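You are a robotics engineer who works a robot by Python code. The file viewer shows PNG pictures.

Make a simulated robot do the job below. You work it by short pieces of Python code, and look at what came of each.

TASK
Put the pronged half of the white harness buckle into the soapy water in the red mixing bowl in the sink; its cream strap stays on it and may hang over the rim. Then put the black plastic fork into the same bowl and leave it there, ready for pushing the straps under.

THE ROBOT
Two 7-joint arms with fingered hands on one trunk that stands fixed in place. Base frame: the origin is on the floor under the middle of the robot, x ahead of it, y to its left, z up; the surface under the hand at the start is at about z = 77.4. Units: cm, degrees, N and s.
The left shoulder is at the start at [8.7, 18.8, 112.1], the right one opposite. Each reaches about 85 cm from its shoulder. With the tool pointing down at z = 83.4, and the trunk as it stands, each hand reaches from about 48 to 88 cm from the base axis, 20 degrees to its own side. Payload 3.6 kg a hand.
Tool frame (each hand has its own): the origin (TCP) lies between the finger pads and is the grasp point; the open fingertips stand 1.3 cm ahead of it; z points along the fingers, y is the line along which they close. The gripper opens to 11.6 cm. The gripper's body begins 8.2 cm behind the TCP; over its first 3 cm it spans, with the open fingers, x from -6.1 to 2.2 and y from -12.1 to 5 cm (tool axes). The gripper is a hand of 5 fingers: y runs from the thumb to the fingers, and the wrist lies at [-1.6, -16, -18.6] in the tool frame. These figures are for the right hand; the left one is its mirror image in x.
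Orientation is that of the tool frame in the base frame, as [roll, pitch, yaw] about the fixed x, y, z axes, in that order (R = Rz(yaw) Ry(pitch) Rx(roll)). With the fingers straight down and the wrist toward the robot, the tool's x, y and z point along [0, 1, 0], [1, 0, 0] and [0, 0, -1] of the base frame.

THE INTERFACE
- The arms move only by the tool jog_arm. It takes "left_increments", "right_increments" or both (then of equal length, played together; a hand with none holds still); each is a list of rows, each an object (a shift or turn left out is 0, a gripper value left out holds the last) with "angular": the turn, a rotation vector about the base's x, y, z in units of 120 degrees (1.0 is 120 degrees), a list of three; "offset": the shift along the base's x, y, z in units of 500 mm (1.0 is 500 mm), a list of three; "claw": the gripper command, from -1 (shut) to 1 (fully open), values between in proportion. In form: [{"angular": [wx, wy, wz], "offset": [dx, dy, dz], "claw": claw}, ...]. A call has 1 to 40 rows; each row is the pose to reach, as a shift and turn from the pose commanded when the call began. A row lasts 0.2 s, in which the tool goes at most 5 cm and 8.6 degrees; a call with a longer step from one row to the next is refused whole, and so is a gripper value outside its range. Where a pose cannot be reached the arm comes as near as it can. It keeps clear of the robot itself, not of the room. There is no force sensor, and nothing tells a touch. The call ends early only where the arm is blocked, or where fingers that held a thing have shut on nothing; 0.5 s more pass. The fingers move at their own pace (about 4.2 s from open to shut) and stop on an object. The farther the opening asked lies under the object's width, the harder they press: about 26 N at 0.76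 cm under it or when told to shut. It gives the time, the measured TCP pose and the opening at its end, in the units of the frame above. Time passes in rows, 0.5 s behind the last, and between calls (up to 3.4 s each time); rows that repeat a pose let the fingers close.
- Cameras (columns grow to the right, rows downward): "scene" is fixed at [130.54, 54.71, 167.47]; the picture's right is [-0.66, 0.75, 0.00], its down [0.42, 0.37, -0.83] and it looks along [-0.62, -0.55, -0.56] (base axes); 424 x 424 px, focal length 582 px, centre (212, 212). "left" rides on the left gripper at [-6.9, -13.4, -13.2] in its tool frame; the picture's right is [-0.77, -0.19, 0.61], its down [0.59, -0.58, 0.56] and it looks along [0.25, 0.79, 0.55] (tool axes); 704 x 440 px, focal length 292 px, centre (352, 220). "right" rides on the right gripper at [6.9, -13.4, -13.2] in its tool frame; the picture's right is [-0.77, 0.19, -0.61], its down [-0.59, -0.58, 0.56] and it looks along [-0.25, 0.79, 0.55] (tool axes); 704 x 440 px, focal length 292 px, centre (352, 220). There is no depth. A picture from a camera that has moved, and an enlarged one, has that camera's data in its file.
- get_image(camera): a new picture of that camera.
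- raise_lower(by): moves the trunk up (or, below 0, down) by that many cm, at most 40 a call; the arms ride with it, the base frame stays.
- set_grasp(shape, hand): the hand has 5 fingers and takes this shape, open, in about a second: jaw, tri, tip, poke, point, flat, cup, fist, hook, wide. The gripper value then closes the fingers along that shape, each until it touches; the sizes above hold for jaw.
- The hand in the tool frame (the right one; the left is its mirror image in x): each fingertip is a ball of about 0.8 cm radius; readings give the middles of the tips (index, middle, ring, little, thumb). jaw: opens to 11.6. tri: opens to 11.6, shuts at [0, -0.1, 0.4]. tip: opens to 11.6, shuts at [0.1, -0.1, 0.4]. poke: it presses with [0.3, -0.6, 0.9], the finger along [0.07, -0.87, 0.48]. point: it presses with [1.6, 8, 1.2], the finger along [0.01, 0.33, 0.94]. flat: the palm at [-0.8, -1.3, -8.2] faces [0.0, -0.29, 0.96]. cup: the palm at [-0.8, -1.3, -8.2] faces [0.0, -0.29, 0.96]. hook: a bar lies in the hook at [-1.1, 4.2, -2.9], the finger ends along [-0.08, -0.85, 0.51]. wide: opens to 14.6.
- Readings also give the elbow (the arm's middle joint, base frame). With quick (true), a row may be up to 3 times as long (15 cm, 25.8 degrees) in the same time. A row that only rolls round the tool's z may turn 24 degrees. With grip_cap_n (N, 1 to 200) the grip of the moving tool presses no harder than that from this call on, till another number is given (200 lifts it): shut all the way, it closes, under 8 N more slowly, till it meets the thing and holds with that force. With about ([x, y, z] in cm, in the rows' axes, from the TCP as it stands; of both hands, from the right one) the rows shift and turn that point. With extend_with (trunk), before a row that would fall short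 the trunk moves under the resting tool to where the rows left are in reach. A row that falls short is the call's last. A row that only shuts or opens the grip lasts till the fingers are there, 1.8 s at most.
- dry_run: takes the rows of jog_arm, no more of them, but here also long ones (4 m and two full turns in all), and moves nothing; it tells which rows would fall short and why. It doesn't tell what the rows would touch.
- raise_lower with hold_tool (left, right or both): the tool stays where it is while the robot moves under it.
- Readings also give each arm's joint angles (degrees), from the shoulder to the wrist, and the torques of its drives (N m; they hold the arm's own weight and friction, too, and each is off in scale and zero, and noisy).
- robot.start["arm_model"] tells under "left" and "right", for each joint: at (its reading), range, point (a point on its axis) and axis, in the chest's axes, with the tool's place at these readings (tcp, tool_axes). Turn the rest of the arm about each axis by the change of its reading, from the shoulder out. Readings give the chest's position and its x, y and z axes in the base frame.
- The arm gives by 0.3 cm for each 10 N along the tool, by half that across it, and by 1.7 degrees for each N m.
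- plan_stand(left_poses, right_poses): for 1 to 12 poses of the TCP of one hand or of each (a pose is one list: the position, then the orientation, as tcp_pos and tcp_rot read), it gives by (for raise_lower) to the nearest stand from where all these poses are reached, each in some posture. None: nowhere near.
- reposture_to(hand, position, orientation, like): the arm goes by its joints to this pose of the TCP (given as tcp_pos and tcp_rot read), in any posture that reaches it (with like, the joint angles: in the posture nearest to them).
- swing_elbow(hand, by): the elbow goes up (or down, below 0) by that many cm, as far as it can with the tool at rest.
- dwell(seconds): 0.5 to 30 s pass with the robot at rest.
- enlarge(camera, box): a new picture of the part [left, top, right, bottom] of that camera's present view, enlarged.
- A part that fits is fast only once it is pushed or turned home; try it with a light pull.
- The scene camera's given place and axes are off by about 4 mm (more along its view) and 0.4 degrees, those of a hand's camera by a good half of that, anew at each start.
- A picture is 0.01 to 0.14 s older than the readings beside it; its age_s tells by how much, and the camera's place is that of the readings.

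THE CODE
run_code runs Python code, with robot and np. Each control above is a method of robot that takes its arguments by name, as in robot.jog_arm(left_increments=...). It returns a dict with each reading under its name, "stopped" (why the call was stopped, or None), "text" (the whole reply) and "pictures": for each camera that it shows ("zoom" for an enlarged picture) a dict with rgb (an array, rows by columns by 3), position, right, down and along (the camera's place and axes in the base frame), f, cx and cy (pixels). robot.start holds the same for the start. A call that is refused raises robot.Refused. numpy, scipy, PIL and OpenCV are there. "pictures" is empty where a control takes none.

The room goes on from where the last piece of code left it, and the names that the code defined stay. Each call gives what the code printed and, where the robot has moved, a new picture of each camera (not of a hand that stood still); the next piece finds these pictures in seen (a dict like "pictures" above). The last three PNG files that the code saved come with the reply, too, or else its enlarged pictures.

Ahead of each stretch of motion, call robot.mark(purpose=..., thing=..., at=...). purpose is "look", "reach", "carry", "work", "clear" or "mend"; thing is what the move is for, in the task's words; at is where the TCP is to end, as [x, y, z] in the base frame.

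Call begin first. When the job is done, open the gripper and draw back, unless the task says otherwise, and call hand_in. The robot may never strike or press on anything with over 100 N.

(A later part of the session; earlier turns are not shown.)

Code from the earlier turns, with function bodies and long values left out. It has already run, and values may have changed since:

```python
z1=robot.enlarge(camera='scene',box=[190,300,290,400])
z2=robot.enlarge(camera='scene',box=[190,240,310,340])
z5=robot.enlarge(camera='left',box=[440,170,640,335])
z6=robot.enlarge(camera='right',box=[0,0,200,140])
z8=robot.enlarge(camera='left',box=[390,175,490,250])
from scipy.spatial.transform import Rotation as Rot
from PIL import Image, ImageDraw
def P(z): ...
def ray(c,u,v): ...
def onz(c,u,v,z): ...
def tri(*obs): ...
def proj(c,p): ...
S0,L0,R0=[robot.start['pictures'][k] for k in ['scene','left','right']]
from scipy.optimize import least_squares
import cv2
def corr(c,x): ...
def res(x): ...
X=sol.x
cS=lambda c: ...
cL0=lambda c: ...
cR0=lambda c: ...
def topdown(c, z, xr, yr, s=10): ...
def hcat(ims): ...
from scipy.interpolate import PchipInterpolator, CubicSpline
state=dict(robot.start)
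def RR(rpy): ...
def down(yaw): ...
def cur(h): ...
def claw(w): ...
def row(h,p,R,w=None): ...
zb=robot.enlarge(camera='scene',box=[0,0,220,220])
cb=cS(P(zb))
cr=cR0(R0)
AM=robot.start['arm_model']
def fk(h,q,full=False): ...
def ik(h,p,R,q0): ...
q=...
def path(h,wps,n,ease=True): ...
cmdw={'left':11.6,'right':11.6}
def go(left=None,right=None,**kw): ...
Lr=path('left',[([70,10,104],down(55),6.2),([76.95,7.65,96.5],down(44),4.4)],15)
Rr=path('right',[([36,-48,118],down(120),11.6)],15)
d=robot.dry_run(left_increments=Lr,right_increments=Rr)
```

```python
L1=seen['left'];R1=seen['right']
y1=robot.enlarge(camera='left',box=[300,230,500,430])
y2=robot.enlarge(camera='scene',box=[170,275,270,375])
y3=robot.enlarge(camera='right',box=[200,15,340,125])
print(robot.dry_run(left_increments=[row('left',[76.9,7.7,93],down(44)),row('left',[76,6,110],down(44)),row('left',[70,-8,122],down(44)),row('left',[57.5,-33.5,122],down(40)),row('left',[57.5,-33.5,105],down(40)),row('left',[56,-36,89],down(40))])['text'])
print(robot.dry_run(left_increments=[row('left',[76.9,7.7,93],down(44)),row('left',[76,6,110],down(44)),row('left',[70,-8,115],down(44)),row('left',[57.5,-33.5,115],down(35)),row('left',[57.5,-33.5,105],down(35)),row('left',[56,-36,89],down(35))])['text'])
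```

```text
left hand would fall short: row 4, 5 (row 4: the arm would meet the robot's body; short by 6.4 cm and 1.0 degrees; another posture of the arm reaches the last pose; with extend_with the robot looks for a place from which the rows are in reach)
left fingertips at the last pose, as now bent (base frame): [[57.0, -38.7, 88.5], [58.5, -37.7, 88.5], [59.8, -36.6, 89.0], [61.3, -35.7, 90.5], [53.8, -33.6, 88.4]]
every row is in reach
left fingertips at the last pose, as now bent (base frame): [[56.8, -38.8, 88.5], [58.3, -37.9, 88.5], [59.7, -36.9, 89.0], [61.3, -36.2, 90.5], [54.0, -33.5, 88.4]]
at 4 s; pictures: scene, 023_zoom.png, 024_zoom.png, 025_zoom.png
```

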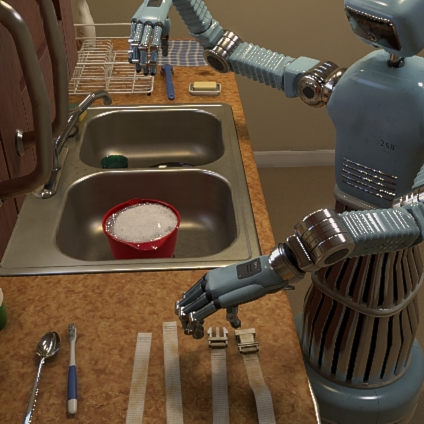

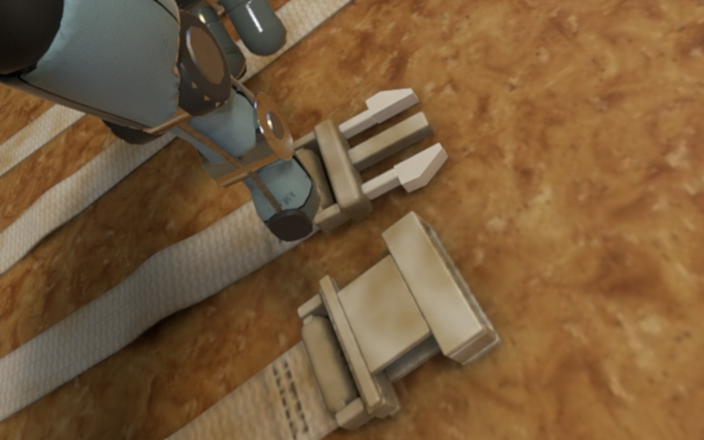

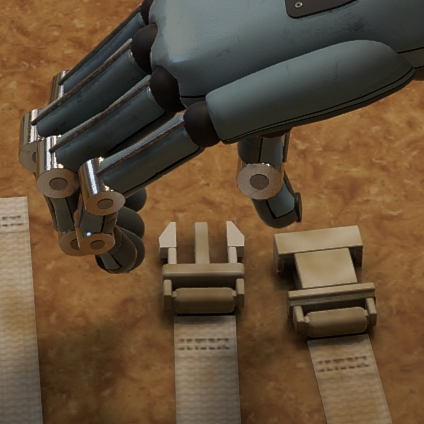

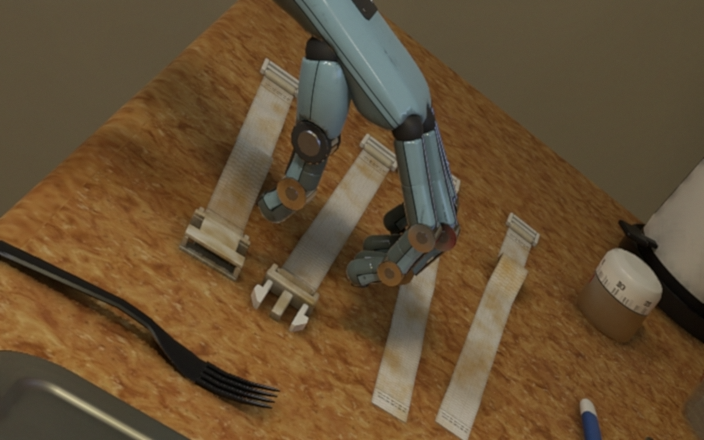

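```python
print('strap end',onz(P(y3),380,142,92.0),onz(P(y3),289,283,92.7), onz(P(y3),408,421,91.65))
c=P(y1)
for n_,uv,o in [('far tip',(412,91),(cL0(P(z8)),489,112)),('near tip',(440,144),(cL0(P(z8)),461,188)),('mid',(425,118),(cL0(P(z8)),472,152)),('fem1',(413,211),(cL0(P(z8)),368,235)),('fem2',(484,330),(cL0(P(z8)),339,362))]:
    print(n_,tri((c,*uv),o))
for n_,uv,i in [('far tip',(412,91),0),('near tip',(440,144),1),('mid',(425,118),2),('bar far',(323,122),3),('bar near',(349,205),4),('fem1',(413,211),9),('fem2',(484,330),10)]:
    p=X[18:].reshape(-1,3)[i];print(n_,p.round(2),onz(c,*uv,p[2]).round(2))
def rotview(c,z,cen,yaw,half=5,s=55,marks=[]):
    R=down(yaw).as_matrix();ex,ey=R[:,0],R[:,1]
    t=np.arange(-half,half,1/s);A,B=np.meshgrid(t,t,indexing='ij')
    Q=np.array([cen[0],cen[1],z])+A[...,None]*ex-B[...,None]*ey-c['position']
    w=Q@c['along'];u=c['cx']+c['f']*(Q@c['right'])/w-0.5;v=c['cy']+c['f']*(Q@c['down'])/w-0.5
    im=Image.fromarray(cv2.remap(np.ascontiguousarray(c['rgb']).astype(np.uint8),u.astype(np.float32),v.astype(np.float32),cv2.INTER_CUBIC));d=ImageDraw.Draw(im)
    for k in range(-int(half),int(half)+1):
        d.line([((k+half)*s,0),((k+half)*s,im.height if k==0 else 10)],fill=(0,255,0));d.line([(0,(k+half)*s),(im.width if k==0 else 10,(k+half)*s)],fill=(0,255,0))
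    for x,y,_ in marks:
        u,v=(-y+half)*s,(x+half)*s;d.ellipse([u-.8*s,v-.8*s,u+.8*s,v+.8*s],outline=(0,255,255))
    return im
tips=state['left_fingertips']
hcat([rotview(c,92.6,[76.95,7.65],44,marks=tips),rotview(cS(P(z1)),92.6,[76.95,7.65],44,marks=tips)]).save('a.png')
p,R=cur('left')
ims=[]
for c_ in [cS(P(y2)),P(y3)]:
    im=Image.fromarray(c_['rgb'].astype(np.uint8));d=ImageDraw.Draw(im)
    for t in tips:
        w=p+R.apply(t);u,v=proj(c_,w);r_=0.8*c_['f']/((w-c_['position'])@c_['along']);d.ellipse([u-r_,v-r_,u+r_,v+r_],outline=(0,255,255))
    ims.append(im)
hcat(ims).save('b.png')
```

```text
strap end [101.83519769  31.9004368   92.        ] [76.7757755   8.11043107 92.7       ] [80.25893144 -2.80565003 91.65      ]
far tip (array([75.29,  4.28, 91.73]), [0.07, 0.07])
near tip (array([73.62,  6.01, 91.8 ]), [0.06, 0.06])
mid (array([74.4 ,  5.24, 91.83]), [0.06, 0.06])
fem1 (array([73.3 ,  8.46, 92.65]), [0.05, 0.05])
fem2 (array([70.55, 10.76, 92.51]), [0.04, 0.04])
far tip [75.01  4.29 92.1 ] [74.97  4.51 92.1 ]
near tip [73.34  6.05 92.12] [73.38  6.17 92.12]
mid [74.18  5.21 92.06] [74.2   5.38 92.06]
bar far [77.66  6.24 92.73] [77.6   6.38 92.73]
bar near [75.41  8.62 92.66] [75.44  8.86 92.66]
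fem1 [73.17  8.39 92.8 ] [73.17  8.53 92.8 ]
fem2 [70.45 10.69 92.7 ] [70.45 10.81 92.7 ]
at 4 s; pictures: a.png, b.png
```

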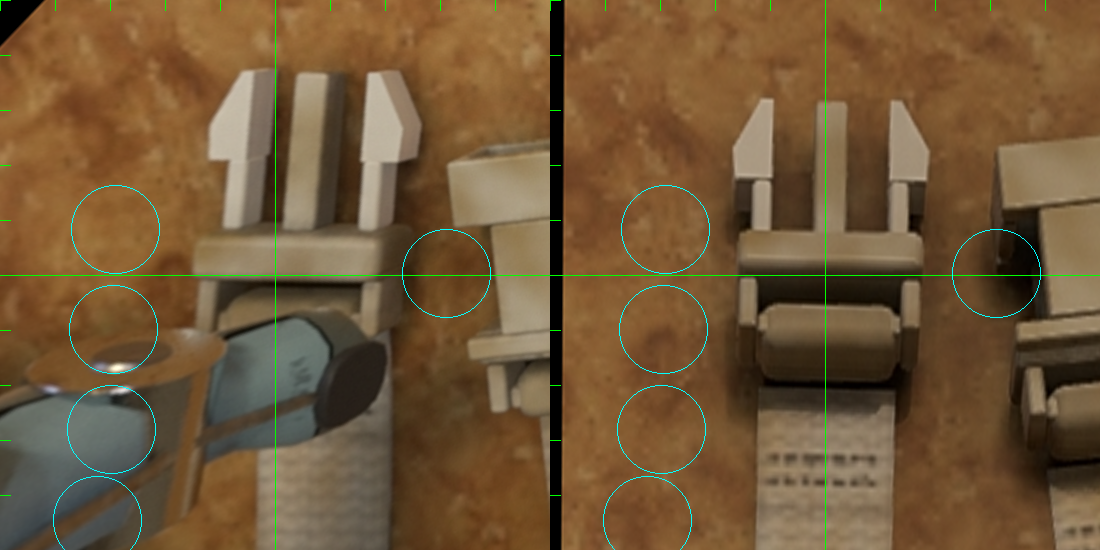

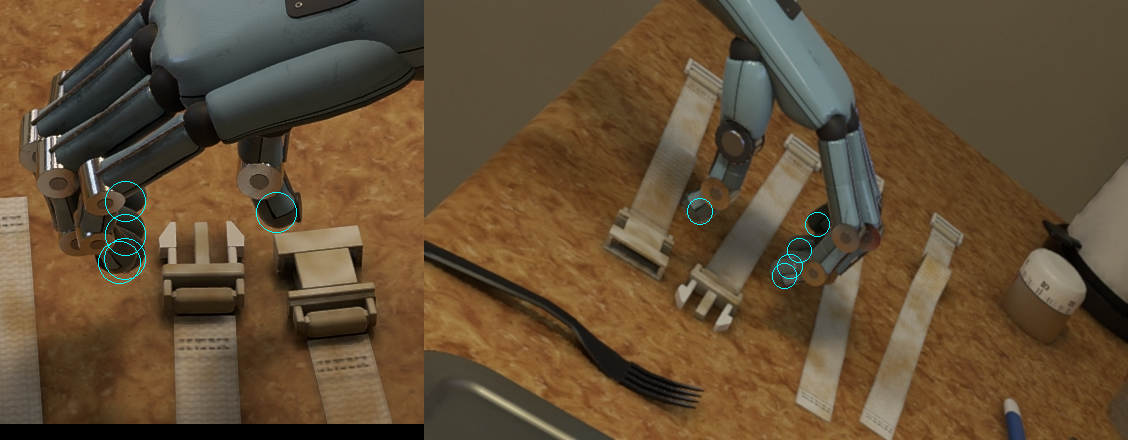

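```python
p,R=cur('left')
print('tcp by camera',L1['position']-R.apply([-6.9,-13.4,-13.2]), 'start', L0['position']-RR(robot.start['left_tcp_rot']).apply([-6.9,-13.4,-13.2]))
tc=L1['position']-R.apply([-6.9,-13.4,-13.2])
goal=np.array([77.18,7.69,92.8])
est=(tc+p)/2
dlt=goal-est; dlt[2]=max(dlt[2],-4.0);print(dlt)
robot.mark(purpose='reach',thing='pronged half of the white harness buckle',at=goal.tolist())
r=go(path('left',[(p+[dlt[0],dlt[1],-2.0],R,4.05),(p+dlt,R,4.05)],6))
y1=robot.enlarge(camera='left',box=[300,230,500,430])
y2=robot.enlarge(camera='scene',box=[180,290,260,370])
y3=robot.enlarge(camera='right',box=[200,45,317,118])
```

```text
tcp by camera [76.99375095  7.49286592 96.60797734] start [ 55.16301793  15.41699201 110.45138481]
[ 0.09812453  0.11856704 -3.90398867]
left max step 0.85 cm 0.0 deg
time: 5.1
left_tcp_pos: [76.99, 7.64, 92.88]
left_tcp_rot: [-180.0, 0.0, 44.2]
left_gripper_width: 4.13
left_shape: jaw
left_fingertips: [[-0.96, 2.81, 0.44], [1.02, 2.77, 0.56], [2.74, 2.96, -0.11], [4.43, 3.24, -1.6], [0.03, -2.89, 0.54]]
left_joint angles: [79.3, 29.7, -24.3, 41.3, 72.0, -63.8, -35.1]
left_joint torques: [20.79, 5.92, 3.54, 6.95, 0.8, 0.92, -0.05]
left_elbow: [38.96, 25.08, 106.28]
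right_tcp_pos: [35.88, -48.14, 117.97]
right_tcp_rot: [180.0, 0.1, 119.7]
right_gripper_width: 11.58
right_shape: jaw
right_fingertips: [[0.92, 6.6, 0.54], [-0.92, 6.61, 0.52], [-2.84, 6.56, -0.01], [-4.43, 6.64, -2.01], [-0.06, -6.69, 0.4]]
right_joint angles: [0.7, 88.5, 67.1, 83.2, 109.5, -106.5, -23.2]
right_joint torques: [2.67, 16.25, 5.84, 2.08, 0.52, 1.58, -0.08]
right_elbow: [8.01, -50.87, 112.36]
left joints allow a turn about the tool's z of: [0.0, -90.0]
trunk travel left (down, up): [-30.6, 45.7]
chest position: [4.62, 0.1, 111.37]
chest axes: [[0.9878, 0.0, -0.1555], [0.0, 1.0, 0.0003], [0.1555, -0.0003, 0.9878]]
at 5 s; pictures: scene, left, 030_zoom.png, 031_zoom.png, 032_zoom.png
```

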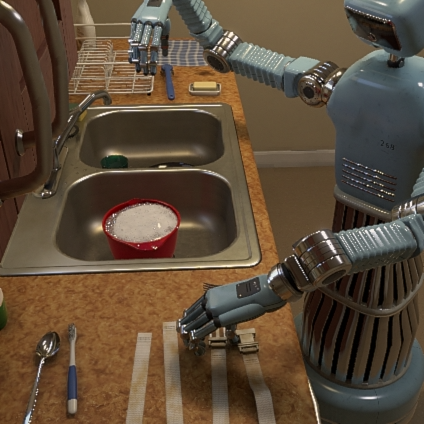

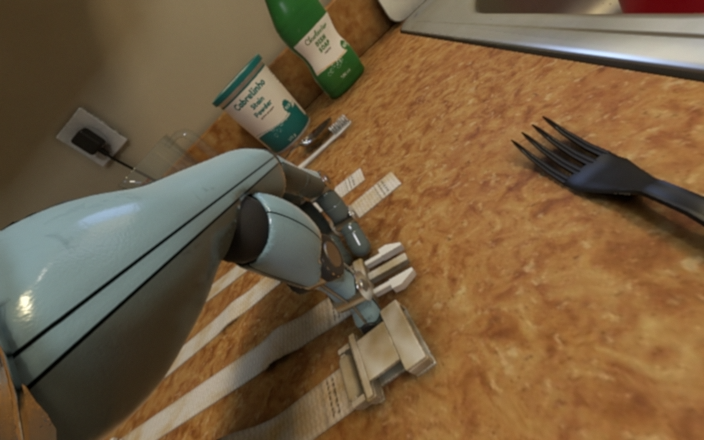

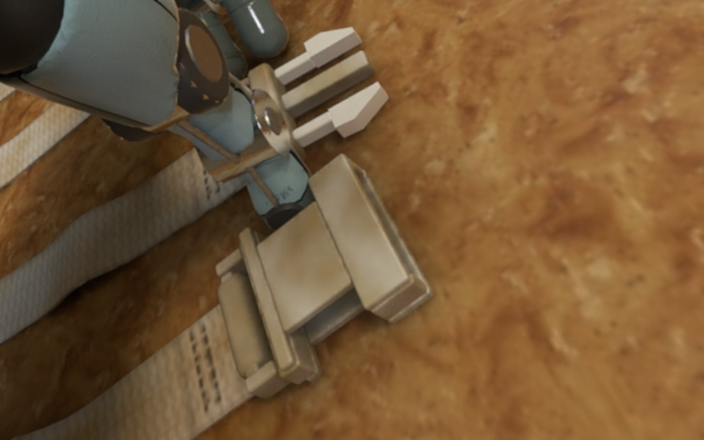

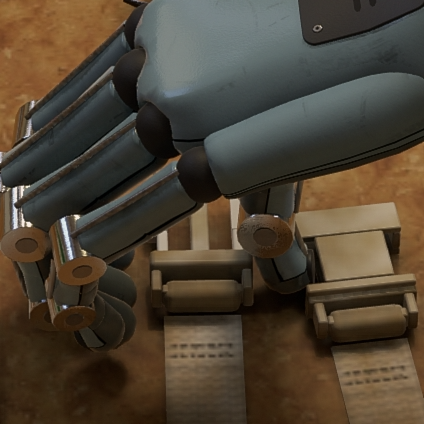

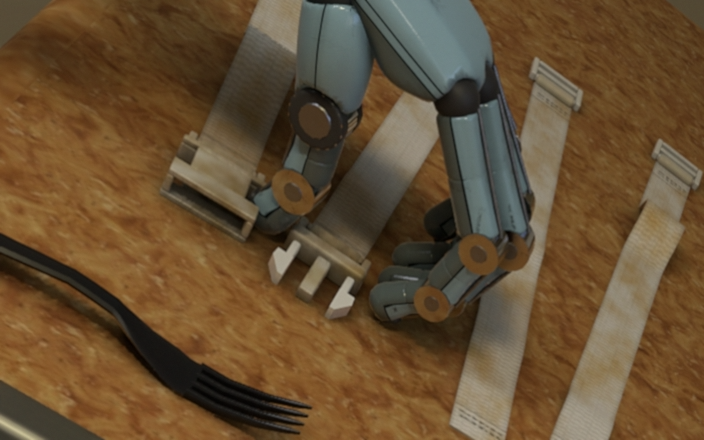

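```python
L2=seen['left']
f2=robot.enlarge(camera='left',box=[500,100,704,228])
r=go([{'claw':claw(2.3)}]*2,grip_cap_n=14)
y1=robot.enlarge(camera='left',box=[300,210,460,350])
y2=robot.enlarge(camera='scene',box=[180,290,260,370])
y3=robot.enlarge(camera='right',box=[200,45,317,118])
```

```text
time: 6.4
left_tcp_pos: [76.98, 7.64, 92.83]
left_tcp_rot: [180.0, 0.0, 44.1]
left_gripper_width: 2.77
left_shape: jaw
left_fingertips: [[-0.74, 2.3, 0.46], [0.96, 2.35, 0.41], [2.71, 1.75, -0.09], [4.39, 1.98, -1.6], [-0.02, -2.23, 0.4]]
left_joint angles: [79.3, 29.7, -24.3, 41.2, 72.0, -63.8, -35.1]
left_joint torques: [20.67, 6.6, 3.48, 6.6, 0.68, 0.88, -0.08]
left_elbow: [38.96, 25.08, 106.28]
right_tcp_pos: [35.87, -48.15, 117.96]
right_tcp_rot: [180.0, 0.1, 119.7]
right_gripper_width: 11.58
right_shape: jaw
right_fingertips: [[0.92, 6.6, 0.54], [-0.92, 6.61, 0.52], [-2.84, 6.56, -0.01], [-4.43, 6.64, -2.01], [-0.06, -6.69, 0.4]]
right_joint angles: [0.6, 88.5, 67.1, 83.2, 109.5, -106.5, -23.2]
right_joint torques: [2.27, 16.16, 5.88, 2.11, 0.54, 1.54, -0.05]
right_elbow: [8.01, -50.87, 112.36]
left joints allow a turn about the tool's z of: [0.0, -90.0]
trunk travel left (down, up): [-30.6, 45.7]
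chest position: [4.61, 0.09, 111.37]
chest axes: [[0.9879, 0.0, -0.1554], [0.0, 1.0, 0.0003], [0.1554, -0.0003, 0.9879]]
at 6 s; pictures: scene, left, 036_zoom.png, 037_zoom.png, 038_zoom.png
```

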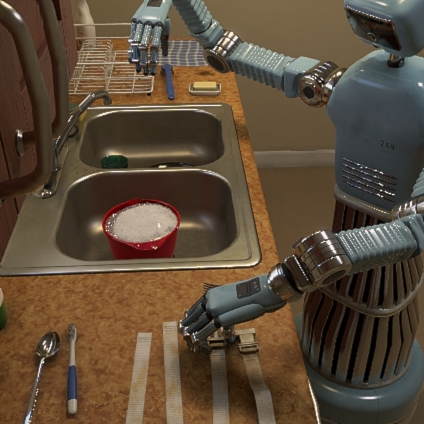

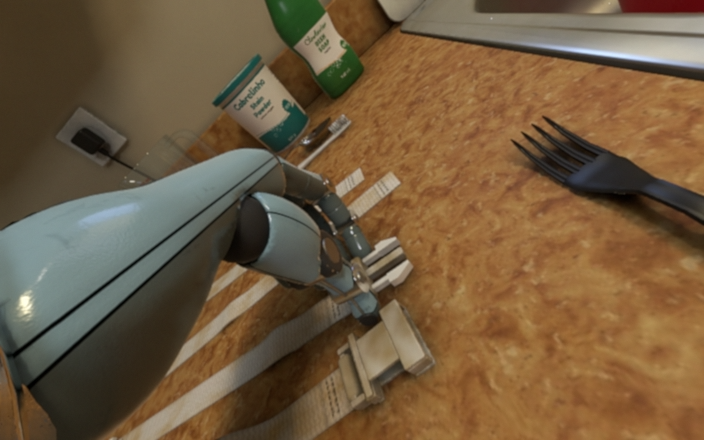

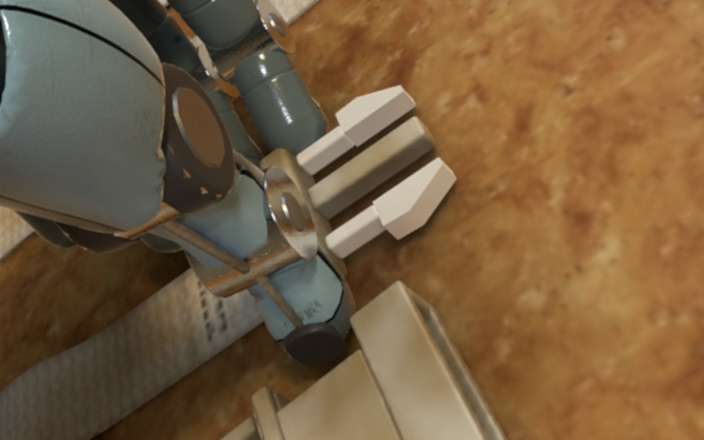

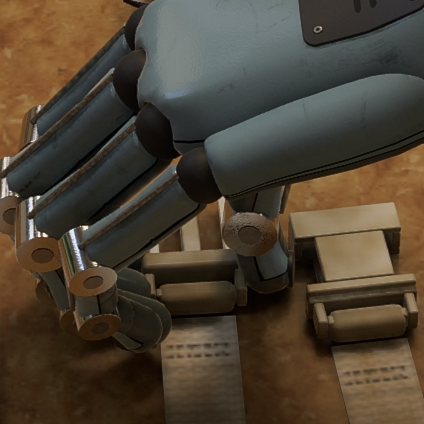

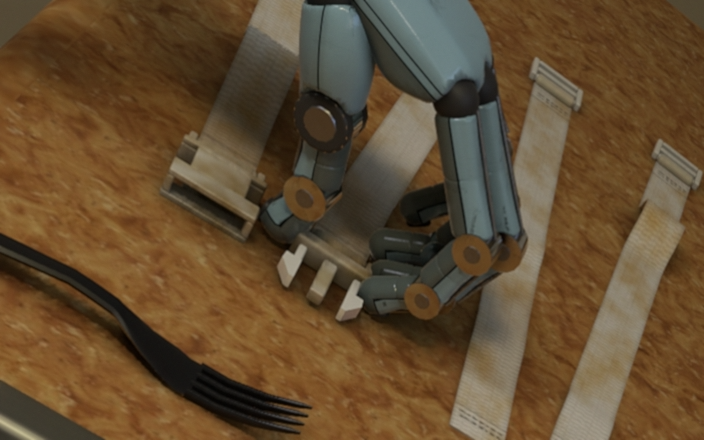

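```python
p,R=cur('left')
rows=path('left',[(p+[0.1,-0.15,4],R,2.3),([76.8,5.0,107],down(43),2.3),([73.5,-4,116],down(41),2.3)],14)
d=robot.dry_run(left_increments=rows);print(d['text'])
if 'every row' in d['text']:
    robot.mark(purpose='carry',thing='pronged half of the white harness buckle',at=[56.5,-35.5,89.5])
    r=go(rows)
    y1=robot.enlarge(camera='left',box=[260,190,500,430])
    y3=robot.enlarge(camera='right',box=[160,0,400,150])
```

```text
left max step 2.64 cm 0.4 deg
every row is in reach
left fingertips at the last pose, as now bent (base frame): [[74.5, -6.1, 115.5], [75.8, -5.0, 115.6], [76.7, -3.4, 116.1], [78.2, -2.5, 117.6], [72.1, -2.2, 115.6]]
time: 10.1
left_tcp_pos: [73.5, -3.83, 115.99]
left_tcp_rot: [-179.8, -0.2, 40.8]
left_gripper_width: 2.74
left_shape: jaw
left_fingertips: [[-0.74, 2.3, 0.46], [0.96, 2.35, 0.41], [2.71, 1.75, -0.09], [4.39, 1.98, -1.6], [-0.02, -2.23, 0.4]]
left_joint angles: [112.0, 21.3, -23.9, 21.2, 69.2, -76.5, -28.0]
left_joint torques: [20.54, 6.8, 2.33, 6.85, 0.72, 0.96, -0.03]
left_elbow: [38.43, 15.32, 122.52]
right_tcp_pos: [35.88, -48.15, 117.96]
right_tcp_rot: [180.0, 0.1, 119.7]
right_gripper_width: 11.58
right_shape: jaw
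right_fingertips: [[0.92, 6.6, 0.54], [-0.92, 6.61, 0.52], [-2.84, 6.56, -0.01], [-4.43, 6.64, -2.01], [-0.06, -6.69, 0.4]]
right_joint angles: [0.7, 88.5, 67.1, 83.2, 109.5, -106.5, -23.2]
right_joint torques: [2.79, 15.88, 6.02, 1.62, 0.48, 1.54, -0.04]
right_elbow: [8.01, -50.87, 112.36]
left joints allow a turn about the tool's z of: [0.0, -70.0]
trunk travel left (down, up): [-30.6, 45.7]
chest position: [4.62, 0.09, 111.37]
chest axes: [[0.9878, 0.0001, -0.1555], [-0.0001, 1.0, 0.0003], [0.1555, -0.0003, 0.9878]]
at 10 s; pictures: scene, left, 042_zoom.png, 043_zoom.png
```

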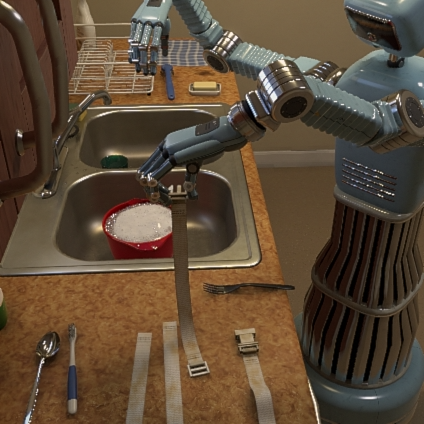

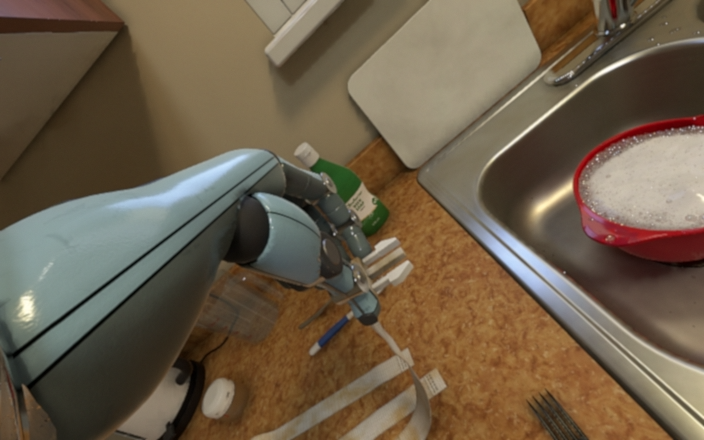

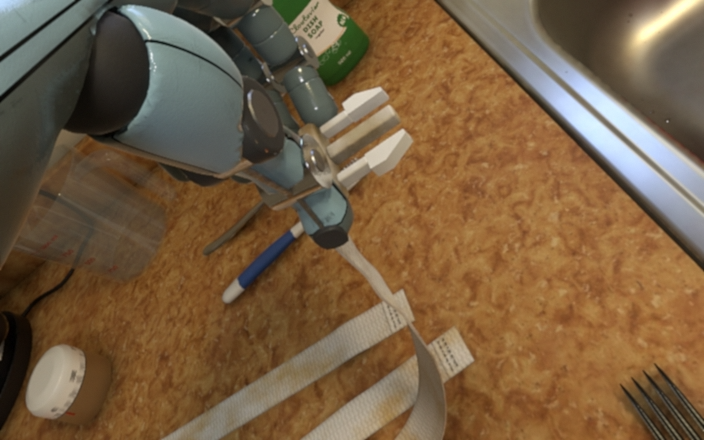

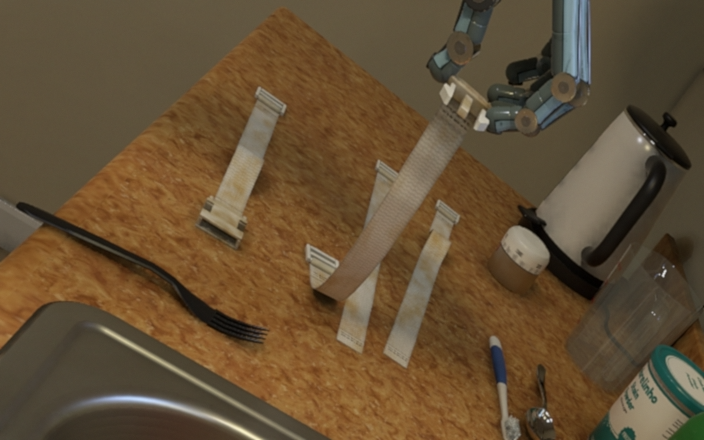

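```python
print(onz(cS(seen['scene']),198,369,91.8))
rows=path('left',[([67.2,-11.3,117],down(39),2.3),([61.3,-24,116],down(35),2.3),([57.2,-35.4,109],down(32),2.3)],16)
d=robot.dry_run(left_increments=rows);print(d['text'])
if 'every row' in d['text']:
    r=go(rows)
    y1=robot.enlarge(camera='scene',box=[70,80,270,280])
    y3=robot.enlarge(camera='right',box=[160,110,460,310])
```

```text
[83.31449741  8.93943238 91.8       ]
left max step 3.26 cm 1.0 deg
every row is in reach
left fingertips at the last pose, as now bent (base frame): [[57.8, -37.8, 108.5], [59.3, -36.9, 108.6], [60.5, -35.4, 109.1], [62.1, -34.8, 110.6], [56.1, -33.6, 108.6]]
time: 13.9
left_tcp_pos: [57.11, -35.57, 108.98]
left_tcp_rot: [-179.9, 0.2, 31.8]
left_gripper_width: 2.86
left_shape: jaw
left_fingertips: [[-0.93, 2.27, 0.42], [0.96, 2.35, 0.41], [2.71, 1.75, -0.09], [4.39, 1.98, -1.6], [0.0, -2.29, 0.4]]
left_joint angles: [114.1, -4.1, -43.5, 36.3, 69.9, -62.6, 4.6]
left_joint torques: [16.67, 8.64, 3.38, 3.54, -0.23, 1.18, 0.03]
left_elbow: [35.2, 1.82, 118.5]
right_tcp_pos: [35.87, -48.19, 117.95]
right_tcp_rot: [180.0, 0.0, 119.7]
right_gripper_width: 11.58
right_shape: jaw
right_fingertips: [[0.92, 6.6, 0.54], [-0.92, 6.61, 0.52], [-2.84, 6.56, -0.01], [-4.43, 6.64, -2.01], [-0.06, -6.69, 0.4]]
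right_joint angles: [0.6, 88.5, 67.0, 83.3, 109.5, -106.5, -23.2]
right_joint torques: [2.87, 16.4, 6.16, 1.66, 0.56, 1.52, -0.06]
right_elbow: [7.97, -50.54, 112.68]
left joints allow a turn about the tool's z of: [0.0, -10.0]
trunk travel left (down, up): [-30.6, 45.7]
chest position: [4.6, 0.06, 111.41]
chest axes: [[0.9879, 0.0001, -0.155], [0.0, 1.0, 0.0007], [0.155, -0.0007, 0.9879]]
at 14 s; pictures: scene, left, 047_zoom.png, 048_zoom.png
```

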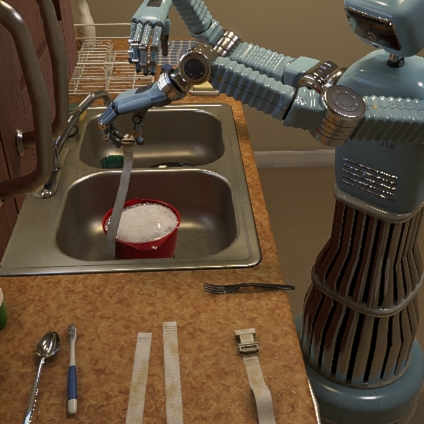

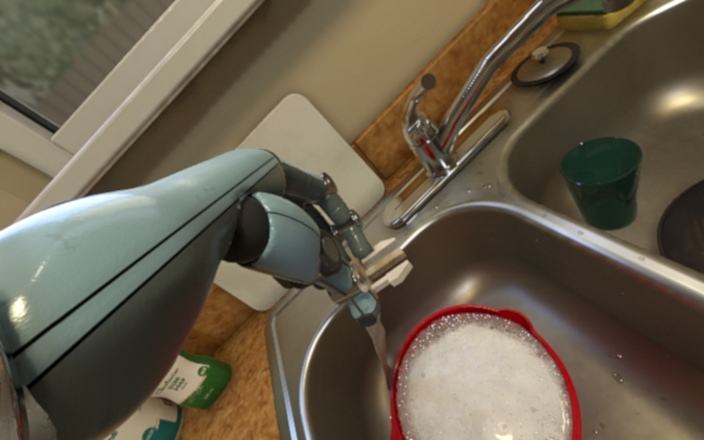

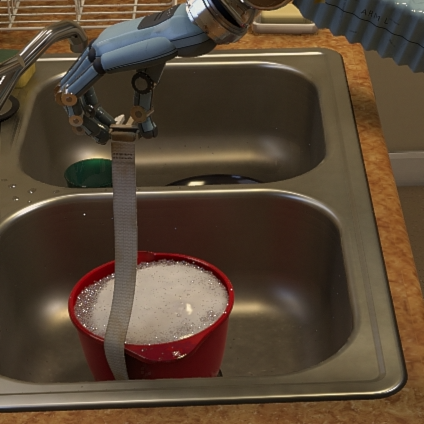

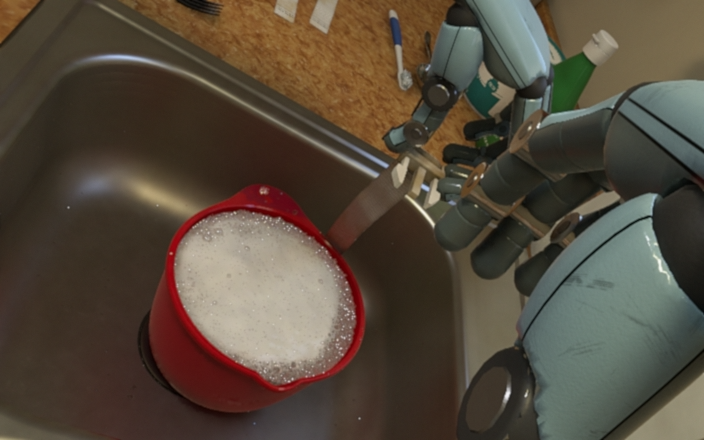

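```python
print('rim contact',onz(P(y3),336,243,88.9),onz(cS(P(y1)),114,343,88.9))
rows=path('left',[([53.8,-36.5,103],down(30),2.3),([53.5,-36.0,95.5],down(28),2.3)],10)
d=robot.dry_run(left_increments=rows);print(d['text'])
if 'every row' in d['text']:
    r=go(rows)
    y1=robot.enlarge(camera='scene',box=[85,140,225,280])
    y3=robot.enlarge(camera='right',box=[180,160,400,300])
```

```text
rim contact [ 67.25169875 -30.98940992  88.9       ] [ 65.91218243 -30.16924642  88.9       ]
left max step 1.84 cm 0.5 deg
every row is in reach
left fingertips at the last pose, as now bent (base frame): [[54.0, -38.3, 95.1], [55.6, -37.4, 95.1], [56.9, -36.1, 95.6], [58.5, -35.5, 97.1], [52.5, -33.9, 95.1]]
time: 20.1
left_tcp_pos: [53.66, -35.85, 95.39]
left_tcp_rot: [-179.9, -0.1, 28.4]
left_gripper_width: 2.69
left_shape: jaw
left_fingertips: [[-0.85, 2.25, 0.57], [0.98, 2.3, 0.51], [2.71, 1.75, -0.09], [4.39, 1.98, -1.6], [0.0, -2.29, 0.4]]
left_joint angles: [98.5, 0.6, -60.7, 59.0, 64.7, -52.1, 18.2]
left_joint torques: [17.6, 4.66, 5.56, 1.91, -0.29, 1.0, -0.1]
left_elbow: [37.25, 6.03, 110.48]
right_tcp_pos: [35.87, -48.18, 117.96]
right_tcp_rot: [180.0, 0.0, 119.7]
right_gripper_width: 11.58
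right_shape: jaw
right_fingertips: [[0.92, 6.6, 0.54], [-0.92, 6.61, 0.52], [-2.84, 6.56, -0.01], [-4.43, 6.64, -2.01], [-0.06, -6.69, 0.4]]
right_joint angles: [0.6, 88.5, 67.0, 83.3, 109.5, -106.5, -23.2]
right_joint torques: [2.39, 16.31, 6.0, 1.55, 0.53, 1.59, -0.04]
right_elbow: [7.97, -50.54, 112.68]
left joints allow a turn about the tool's z of: [20.0, -40.0]
trunk travel left (down, up): [-30.6, 45.7]
chest position: [4.6, 0.07, 111.41]
chest axes: [[0.9879, 0.0001, -0.155], [0.0, 1.0, 0.0006], [0.155, -0.0006, 0.9879]]
at 20 s; pictures: scene, left, 052_zoom.png, 053_zoom.png
```

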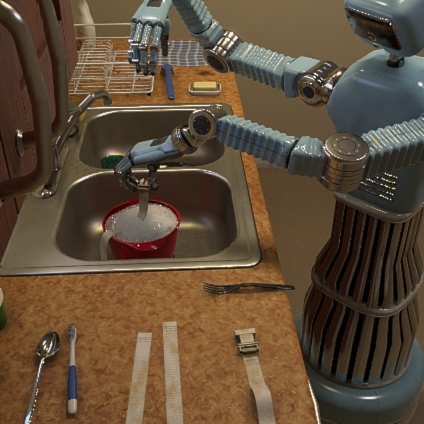

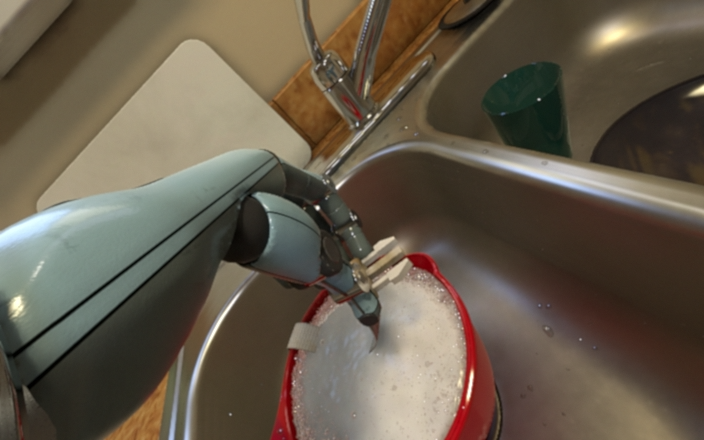

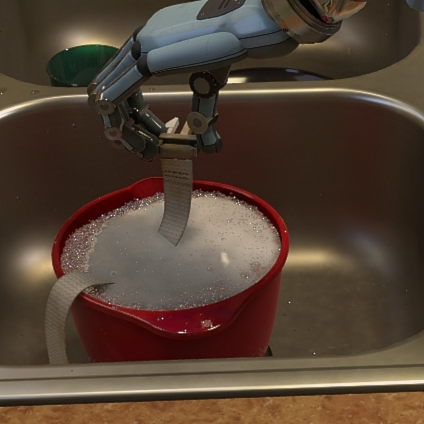

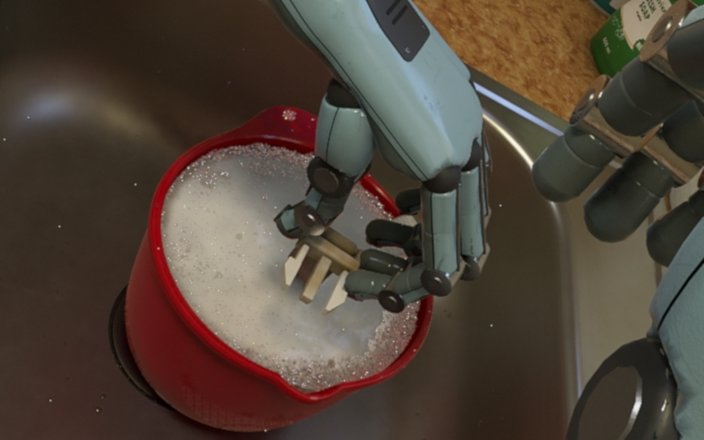

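```python
print('water',tri((cS(P(y1)),176,246),(seen['left'],370,352)),tri((cS(P(y1)),114,285),(seen['left'],316,351)))
rows=path('left',[([55.8,-33.6,88.9],down(28),2.3)],6)
d=robot.dry_run(left_increments=rows);print(d['text'])
if 'every row' in d['text']:
    robot.mark(purpose='carry',thing='pronged half of the white harness buckle',at=[55.8,-33.6,88.9])
    r=go(rows)
    y1=robot.enlarge(camera='scene',box=[85,140,225,280])
    y3=robot.enlarge(camera='right',box=[180,160,400,300])
```

```text
water (array([ 57.08, -33.28,  88.41]), [0.14, 0.14]) (array([ 63.61, -33.2 ,  88.25]), [0.08, 0.08])
left max step 1.57 cm 0.1 deg
every row is in reach
left fingertips at the last pose, as now bent (base frame): [[56.1, -36.1, 88.5], [57.8, -35.2, 88.5], [59.0, -33.9, 89.1], [60.6, -33.3, 90.6], [54.7, -31.6, 88.6]]
time: 21.8
left_tcp_pos: [55.99, -33.48, 89.04]
left_tcp_rot: [179.6, -0.2, 28.0]
left_gripper_width: 2.69
left_shape: jaw
left_fingertips: [[-0.85, 2.25, 0.57], [0.98, 2.3, 0.51], [2.71, 1.75, -0.09], [4.39, 1.98, -1.6], [0.0, -2.29, 0.4]]
left_joint angles: [91.5, 2.1, -64.5, 57.6, 64.5, -45.1, 13.1]
left_joint torques: [17.91, 2.95, 5.34, 3.05, -0.34, 1.1, 0.03]
left_elbow: [37.75, 7.94, 106.99]
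right_tcp_pos: [35.88, -48.18, 117.95]
right_tcp_rot: [180.0, 0.0, 119.7]
right_gripper_width: 11.58
right_shape: jaw
right_fingertips: [[0.92, 6.6, 0.54], [-0.92, 6.61, 0.52], [-2.84, 6.56, -0.01], [-4.43, 6.64, -2.01], [-0.06, -6.69, 0.4]]
right_joint angles: [0.6, 88.4, 67.0, 83.3, 109.4, -106.5, -23.2]
right_joint torques: [2.76, 16.2, 5.96, 1.85, 0.51, 1.54, -0.06]
right_elbow: [7.97, -50.54, 112.68]
left joints allow a turn about the tool's z of: [0.0, -50.0]
trunk travel left (down, up): [-30.6, 45.7]
chest position: [4.71, -0.06, 111.27]
chest axes: [[0.9879, 0.0001, -0.1548], [0.0, 1.0, 0.0006], [0.1548, -0.0006, 0.9879]]
at 22 s; pictures: scene, left, 057_zoom.png, 058_zoom.png
```

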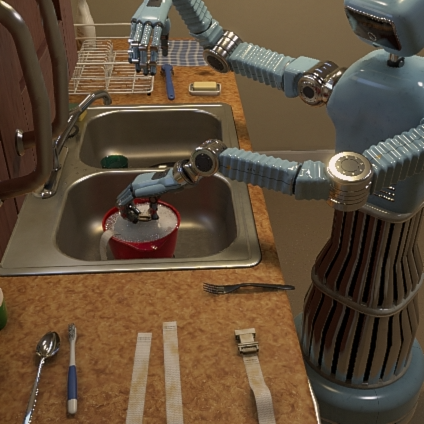

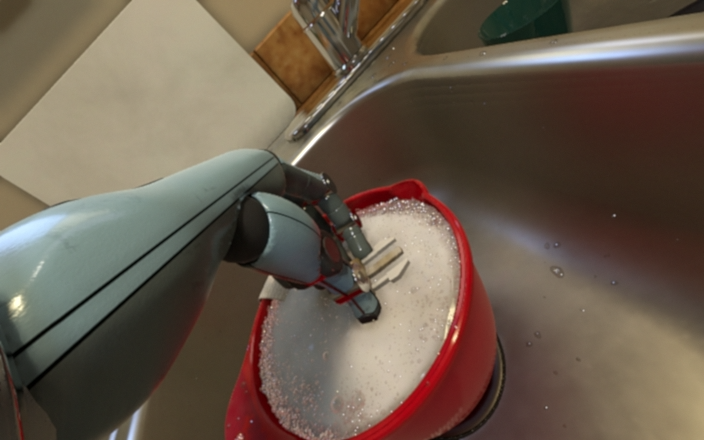

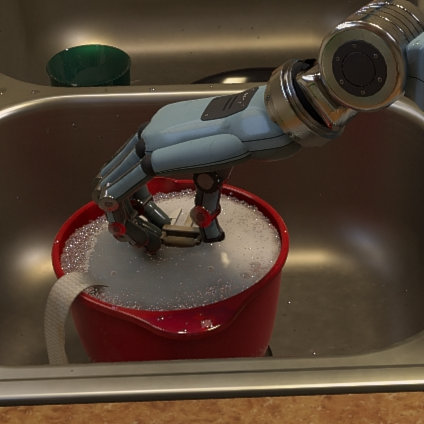

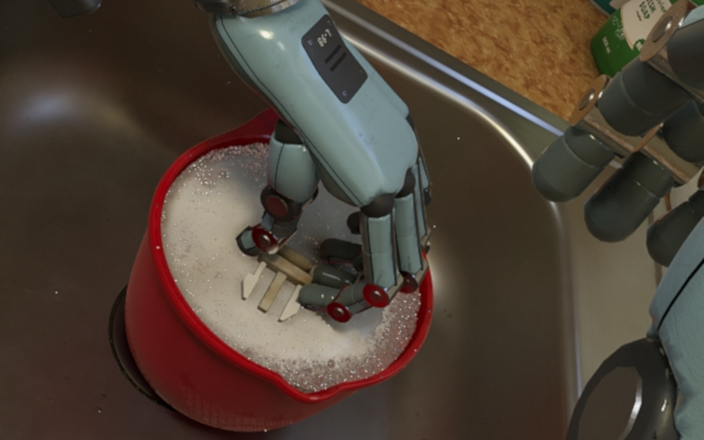

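```python
robot.mark(purpose='clear',thing='pronged half of the white harness buckle',at=[55.8,-33.6,88.9])
r=go([{'claw':claw(5.0)}]*2)
y1=robot.enlarge(camera='scene',box=[85,140,225,280])
y3=robot.enlarge(camera='right',box=[180,160,400,300])
```

```text
time: 22.9
left_tcp_pos: [55.96, -33.46, 89.09]
left_tcp_rot: [179.6, -0.3, 28.0]
left_gripper_width: 4.97
left_shape: jaw
left_fingertips: [[-0.86, 3.3, 0.49], [0.93, 3.26, 0.46], [2.71, 3.32, -0.19], [4.43, 3.63, -1.59], [0.02, -3.24, 0.55]]
left_joint angles: [91.5, 2.2, -64.5, 57.8, 64.4, -45.2, 13.3]
left_joint torques: [17.6, 3.46, 5.44, 2.77, -0.31, 1.12, 0.0]
left_elbow: [37.92, 7.94, 106.99]
right_tcp_pos: [35.87, -48.18, 117.95]
right_tcp_rot: [180.0, 0.0, 119.7]
right_gripper_width: 11.58
right_shape: jaw
right_fingertips: [[0.92, 6.6, 0.54], [-0.92, 6.61, 0.52], [-2.84, 6.56, -0.01], [-4.43, 6.64, -2.01], [-0.06, -6.69, 0.4]]
right_joint angles: [0.6, 88.4, 67.0, 83.3, 109.5, -106.5, -23.2]
right_joint torques: [2.51, 15.96, 6.1, 1.72, 0.52, 1.57, 0.01]
right_elbow: [7.97, -50.54, 112.68]
left joints allow a turn about the tool's z of: [0.0, -50.0]
trunk travel left (down, up): [-30.6, 45.7]
chest position: [4.71, -0.05, 111.27]
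chest axes: [[0.988, 0.0001, -0.1548], [0.0, 1.0, 0.0006], [0.1548, -0.0006, 0.988]]
at 23 s; pictures: scene, left, 061_zoom.png, 062_zoom.png
```

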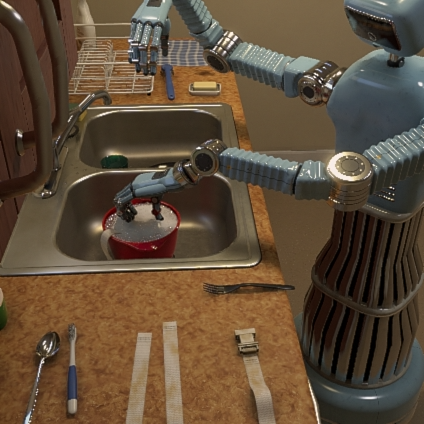

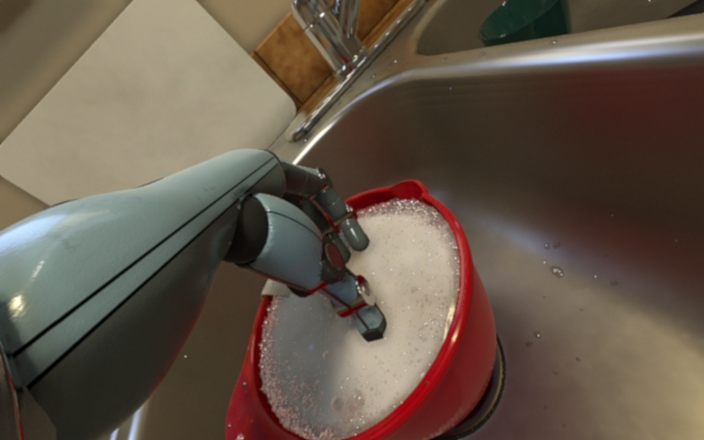

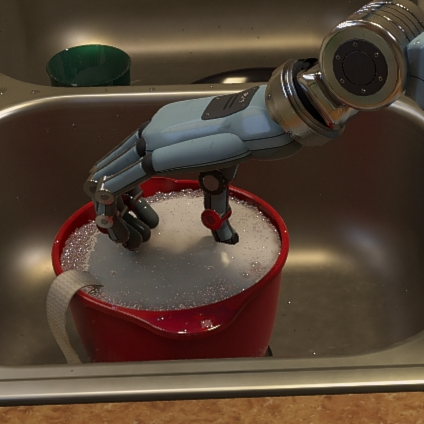

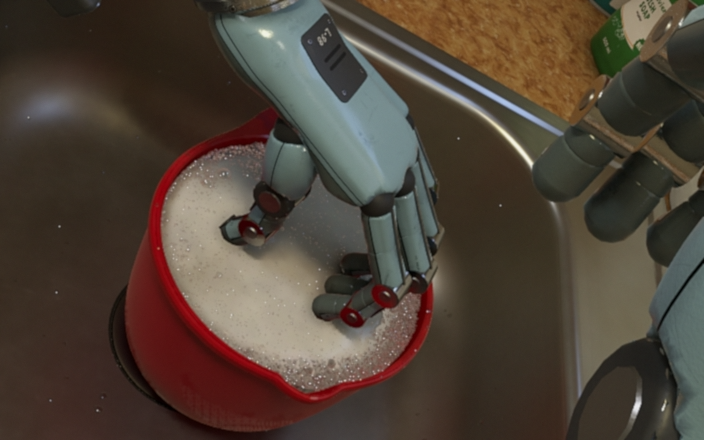

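```python
e,_=tri((cS(P(z2)),371,205),(cL0(P(z5)),301,418));print('end',e,_)
tip=np.array([68.33,-3.66,92.83]);fd=(tip-e);fd[2]=0;FL=np.linalg.norm(fd);fd/=FL;print(FL,fd,np.degrees(np.arctan2(fd[1],fd[0])))
fn=np.array([-fd[1],fd[0],0])
def planeview(c,s=50):
    a=np.arange(-1,19,1/s);z=np.arange(95,90,-1/s);Z,A=np.meshgrid(z,a,indexing='ij')
    Q=np.array([e[0],e[1],0])+A[...,None]*fd+Z[...,None]*np.array([0,0,1.])-c['position']
    w=Q@c['along'];u=c['cx']+c['f']*(Q@c['right'])/w-0.5;v=c['cy']+c['f']*(Q@c['down'])/w-0.5
    im=Image.fromarray(cv2.remap(np.ascontiguousarray(c['rgb']).astype(np.uint8),u.astype(np.float32),v.astype(np.float32),cv2.INTER_CUBIC)).point(lambda x:min(255,int(255*(x/255)**0.6)));d=ImageDraw.Draw(im)
    for k in range(0,19): d.line([((k+1)*s,0),((k+1)*s,8)],fill=(0,255,0));d.text(((k+1)*s+2,8),str(k))
    for k in range(91,95): d.line([(0,(95-k)*s),(im.width,(95-k)*s)],fill=(0,255,0));d.text((2,(95-k)*s),str(k))
    return im
ims=[planeview(c_) for c_ in [cS(P(z2)),cR0(P(z6)),P(f2)]]
o=Image.new('RGB',(1000,750))
for i,im in enumerate(ims):o.paste(im,(0,250*i))
o.save('a.png')
g=e+fd*4.8;print('grasp',g)
rotview(cL0(P(z5)),92.3,g,135,half=6,s=50).save('b.png')
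def tilt(yaw,t,rollx=0): return down(yaw)*Rot.from_euler('y',t,degrees=True)*Rot.from_euler('x',rollx,degrees=True)
print(tilt(135,50).as_matrix().round(2))
q=np.array(state['right_joint angles'])
for p_,R_ in [([50,-20,108],down(130)),([g[0],g[1],96],down(135)),([g[0],g[1],93],down(135)),([55,-15,104],tilt(125,25)),([53,-28,103],tilt(110,50)),([54,-27,94],tilt(110,50))]:
    q,er=ik('right',np.array(p_),R_,q);print(np.round(p_,1),q.round(0),round(er,2),fk('right',q,True)[2][[3,5]].round(1).tolist())
print(robot.dry_run(right_increments=[row('right',[g[0],g[1],96],down(135)),row('right',[g[0],g[1],93],down(135))])['text'])
```

```text
end [55.59  9.04 91.41] [0.0, 0.0]
17.988818749434323 [ 0.70821771 -0.70599411  0.        ] -44.909912370601624
grasp [58.989445    5.65122829 91.41      ]
[[-0.45  0.71 -0.54]
 [ 0.45  0.71  0.54]
 [ 0.77  0.   -0.64]]
[ 50 -20 108] [ 50.  63.   8. 117.  86. -94.   8.] 0.0 [[25.7, -44.1, 104.1], [38.8, -31.5, 126.6]]
[59.   5.7 96. ] [ 64.  28. -27. 103.  50. -81.  14.] 0.0 [[35.7, -26.7, 98.1], [48.8, -6.8, 114.6]]
[59.   5.7 93. ] [ 61.  28. -29. 103.  48. -78.  13.] 0.0 [[34.7, -27.0, 96.4], [48.8, -6.8, 111.6]]
[ 55 -15 104] [ 51.  46.   7. 103.  81. -94.  15.] 0.0 [[29.5, -38.0, 98.2], [47.2, -31.8, 120.2]]
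[ 53 -28 103] [ 35.  47.  30.  93.  92. -95.  18.] 0.0 [[22.8, -41.0, 94.3], [43.2, -47.9, 113.7]]
[ 54 -27  94] [ 29.  40.  27.  91.  87. -90.   8.] 0.0 [[20.6, -38.7, 90.2], [44.2, -46.9, 104.7]]
right hand would fall short: row 1, 2 (row 1: the arm would meet the other arm; short by 39.8 cm and 9.0 degrees; the last pose is in reach with the trunk moved by -5.0 cm; with extend_with the robot looks for a place from which the rows are in reach)
right fingertips at the last pose, as now bent (base frame): [[63.1, 11.1, 92.6], [64.5, 9.8, 92.6], [65.8, 8.5, 93.1], [66.9, 7.4, 95.1], [54.4, 1.0, 92.7]]
at 24 s; pictures: scene, a.png, b.png
```

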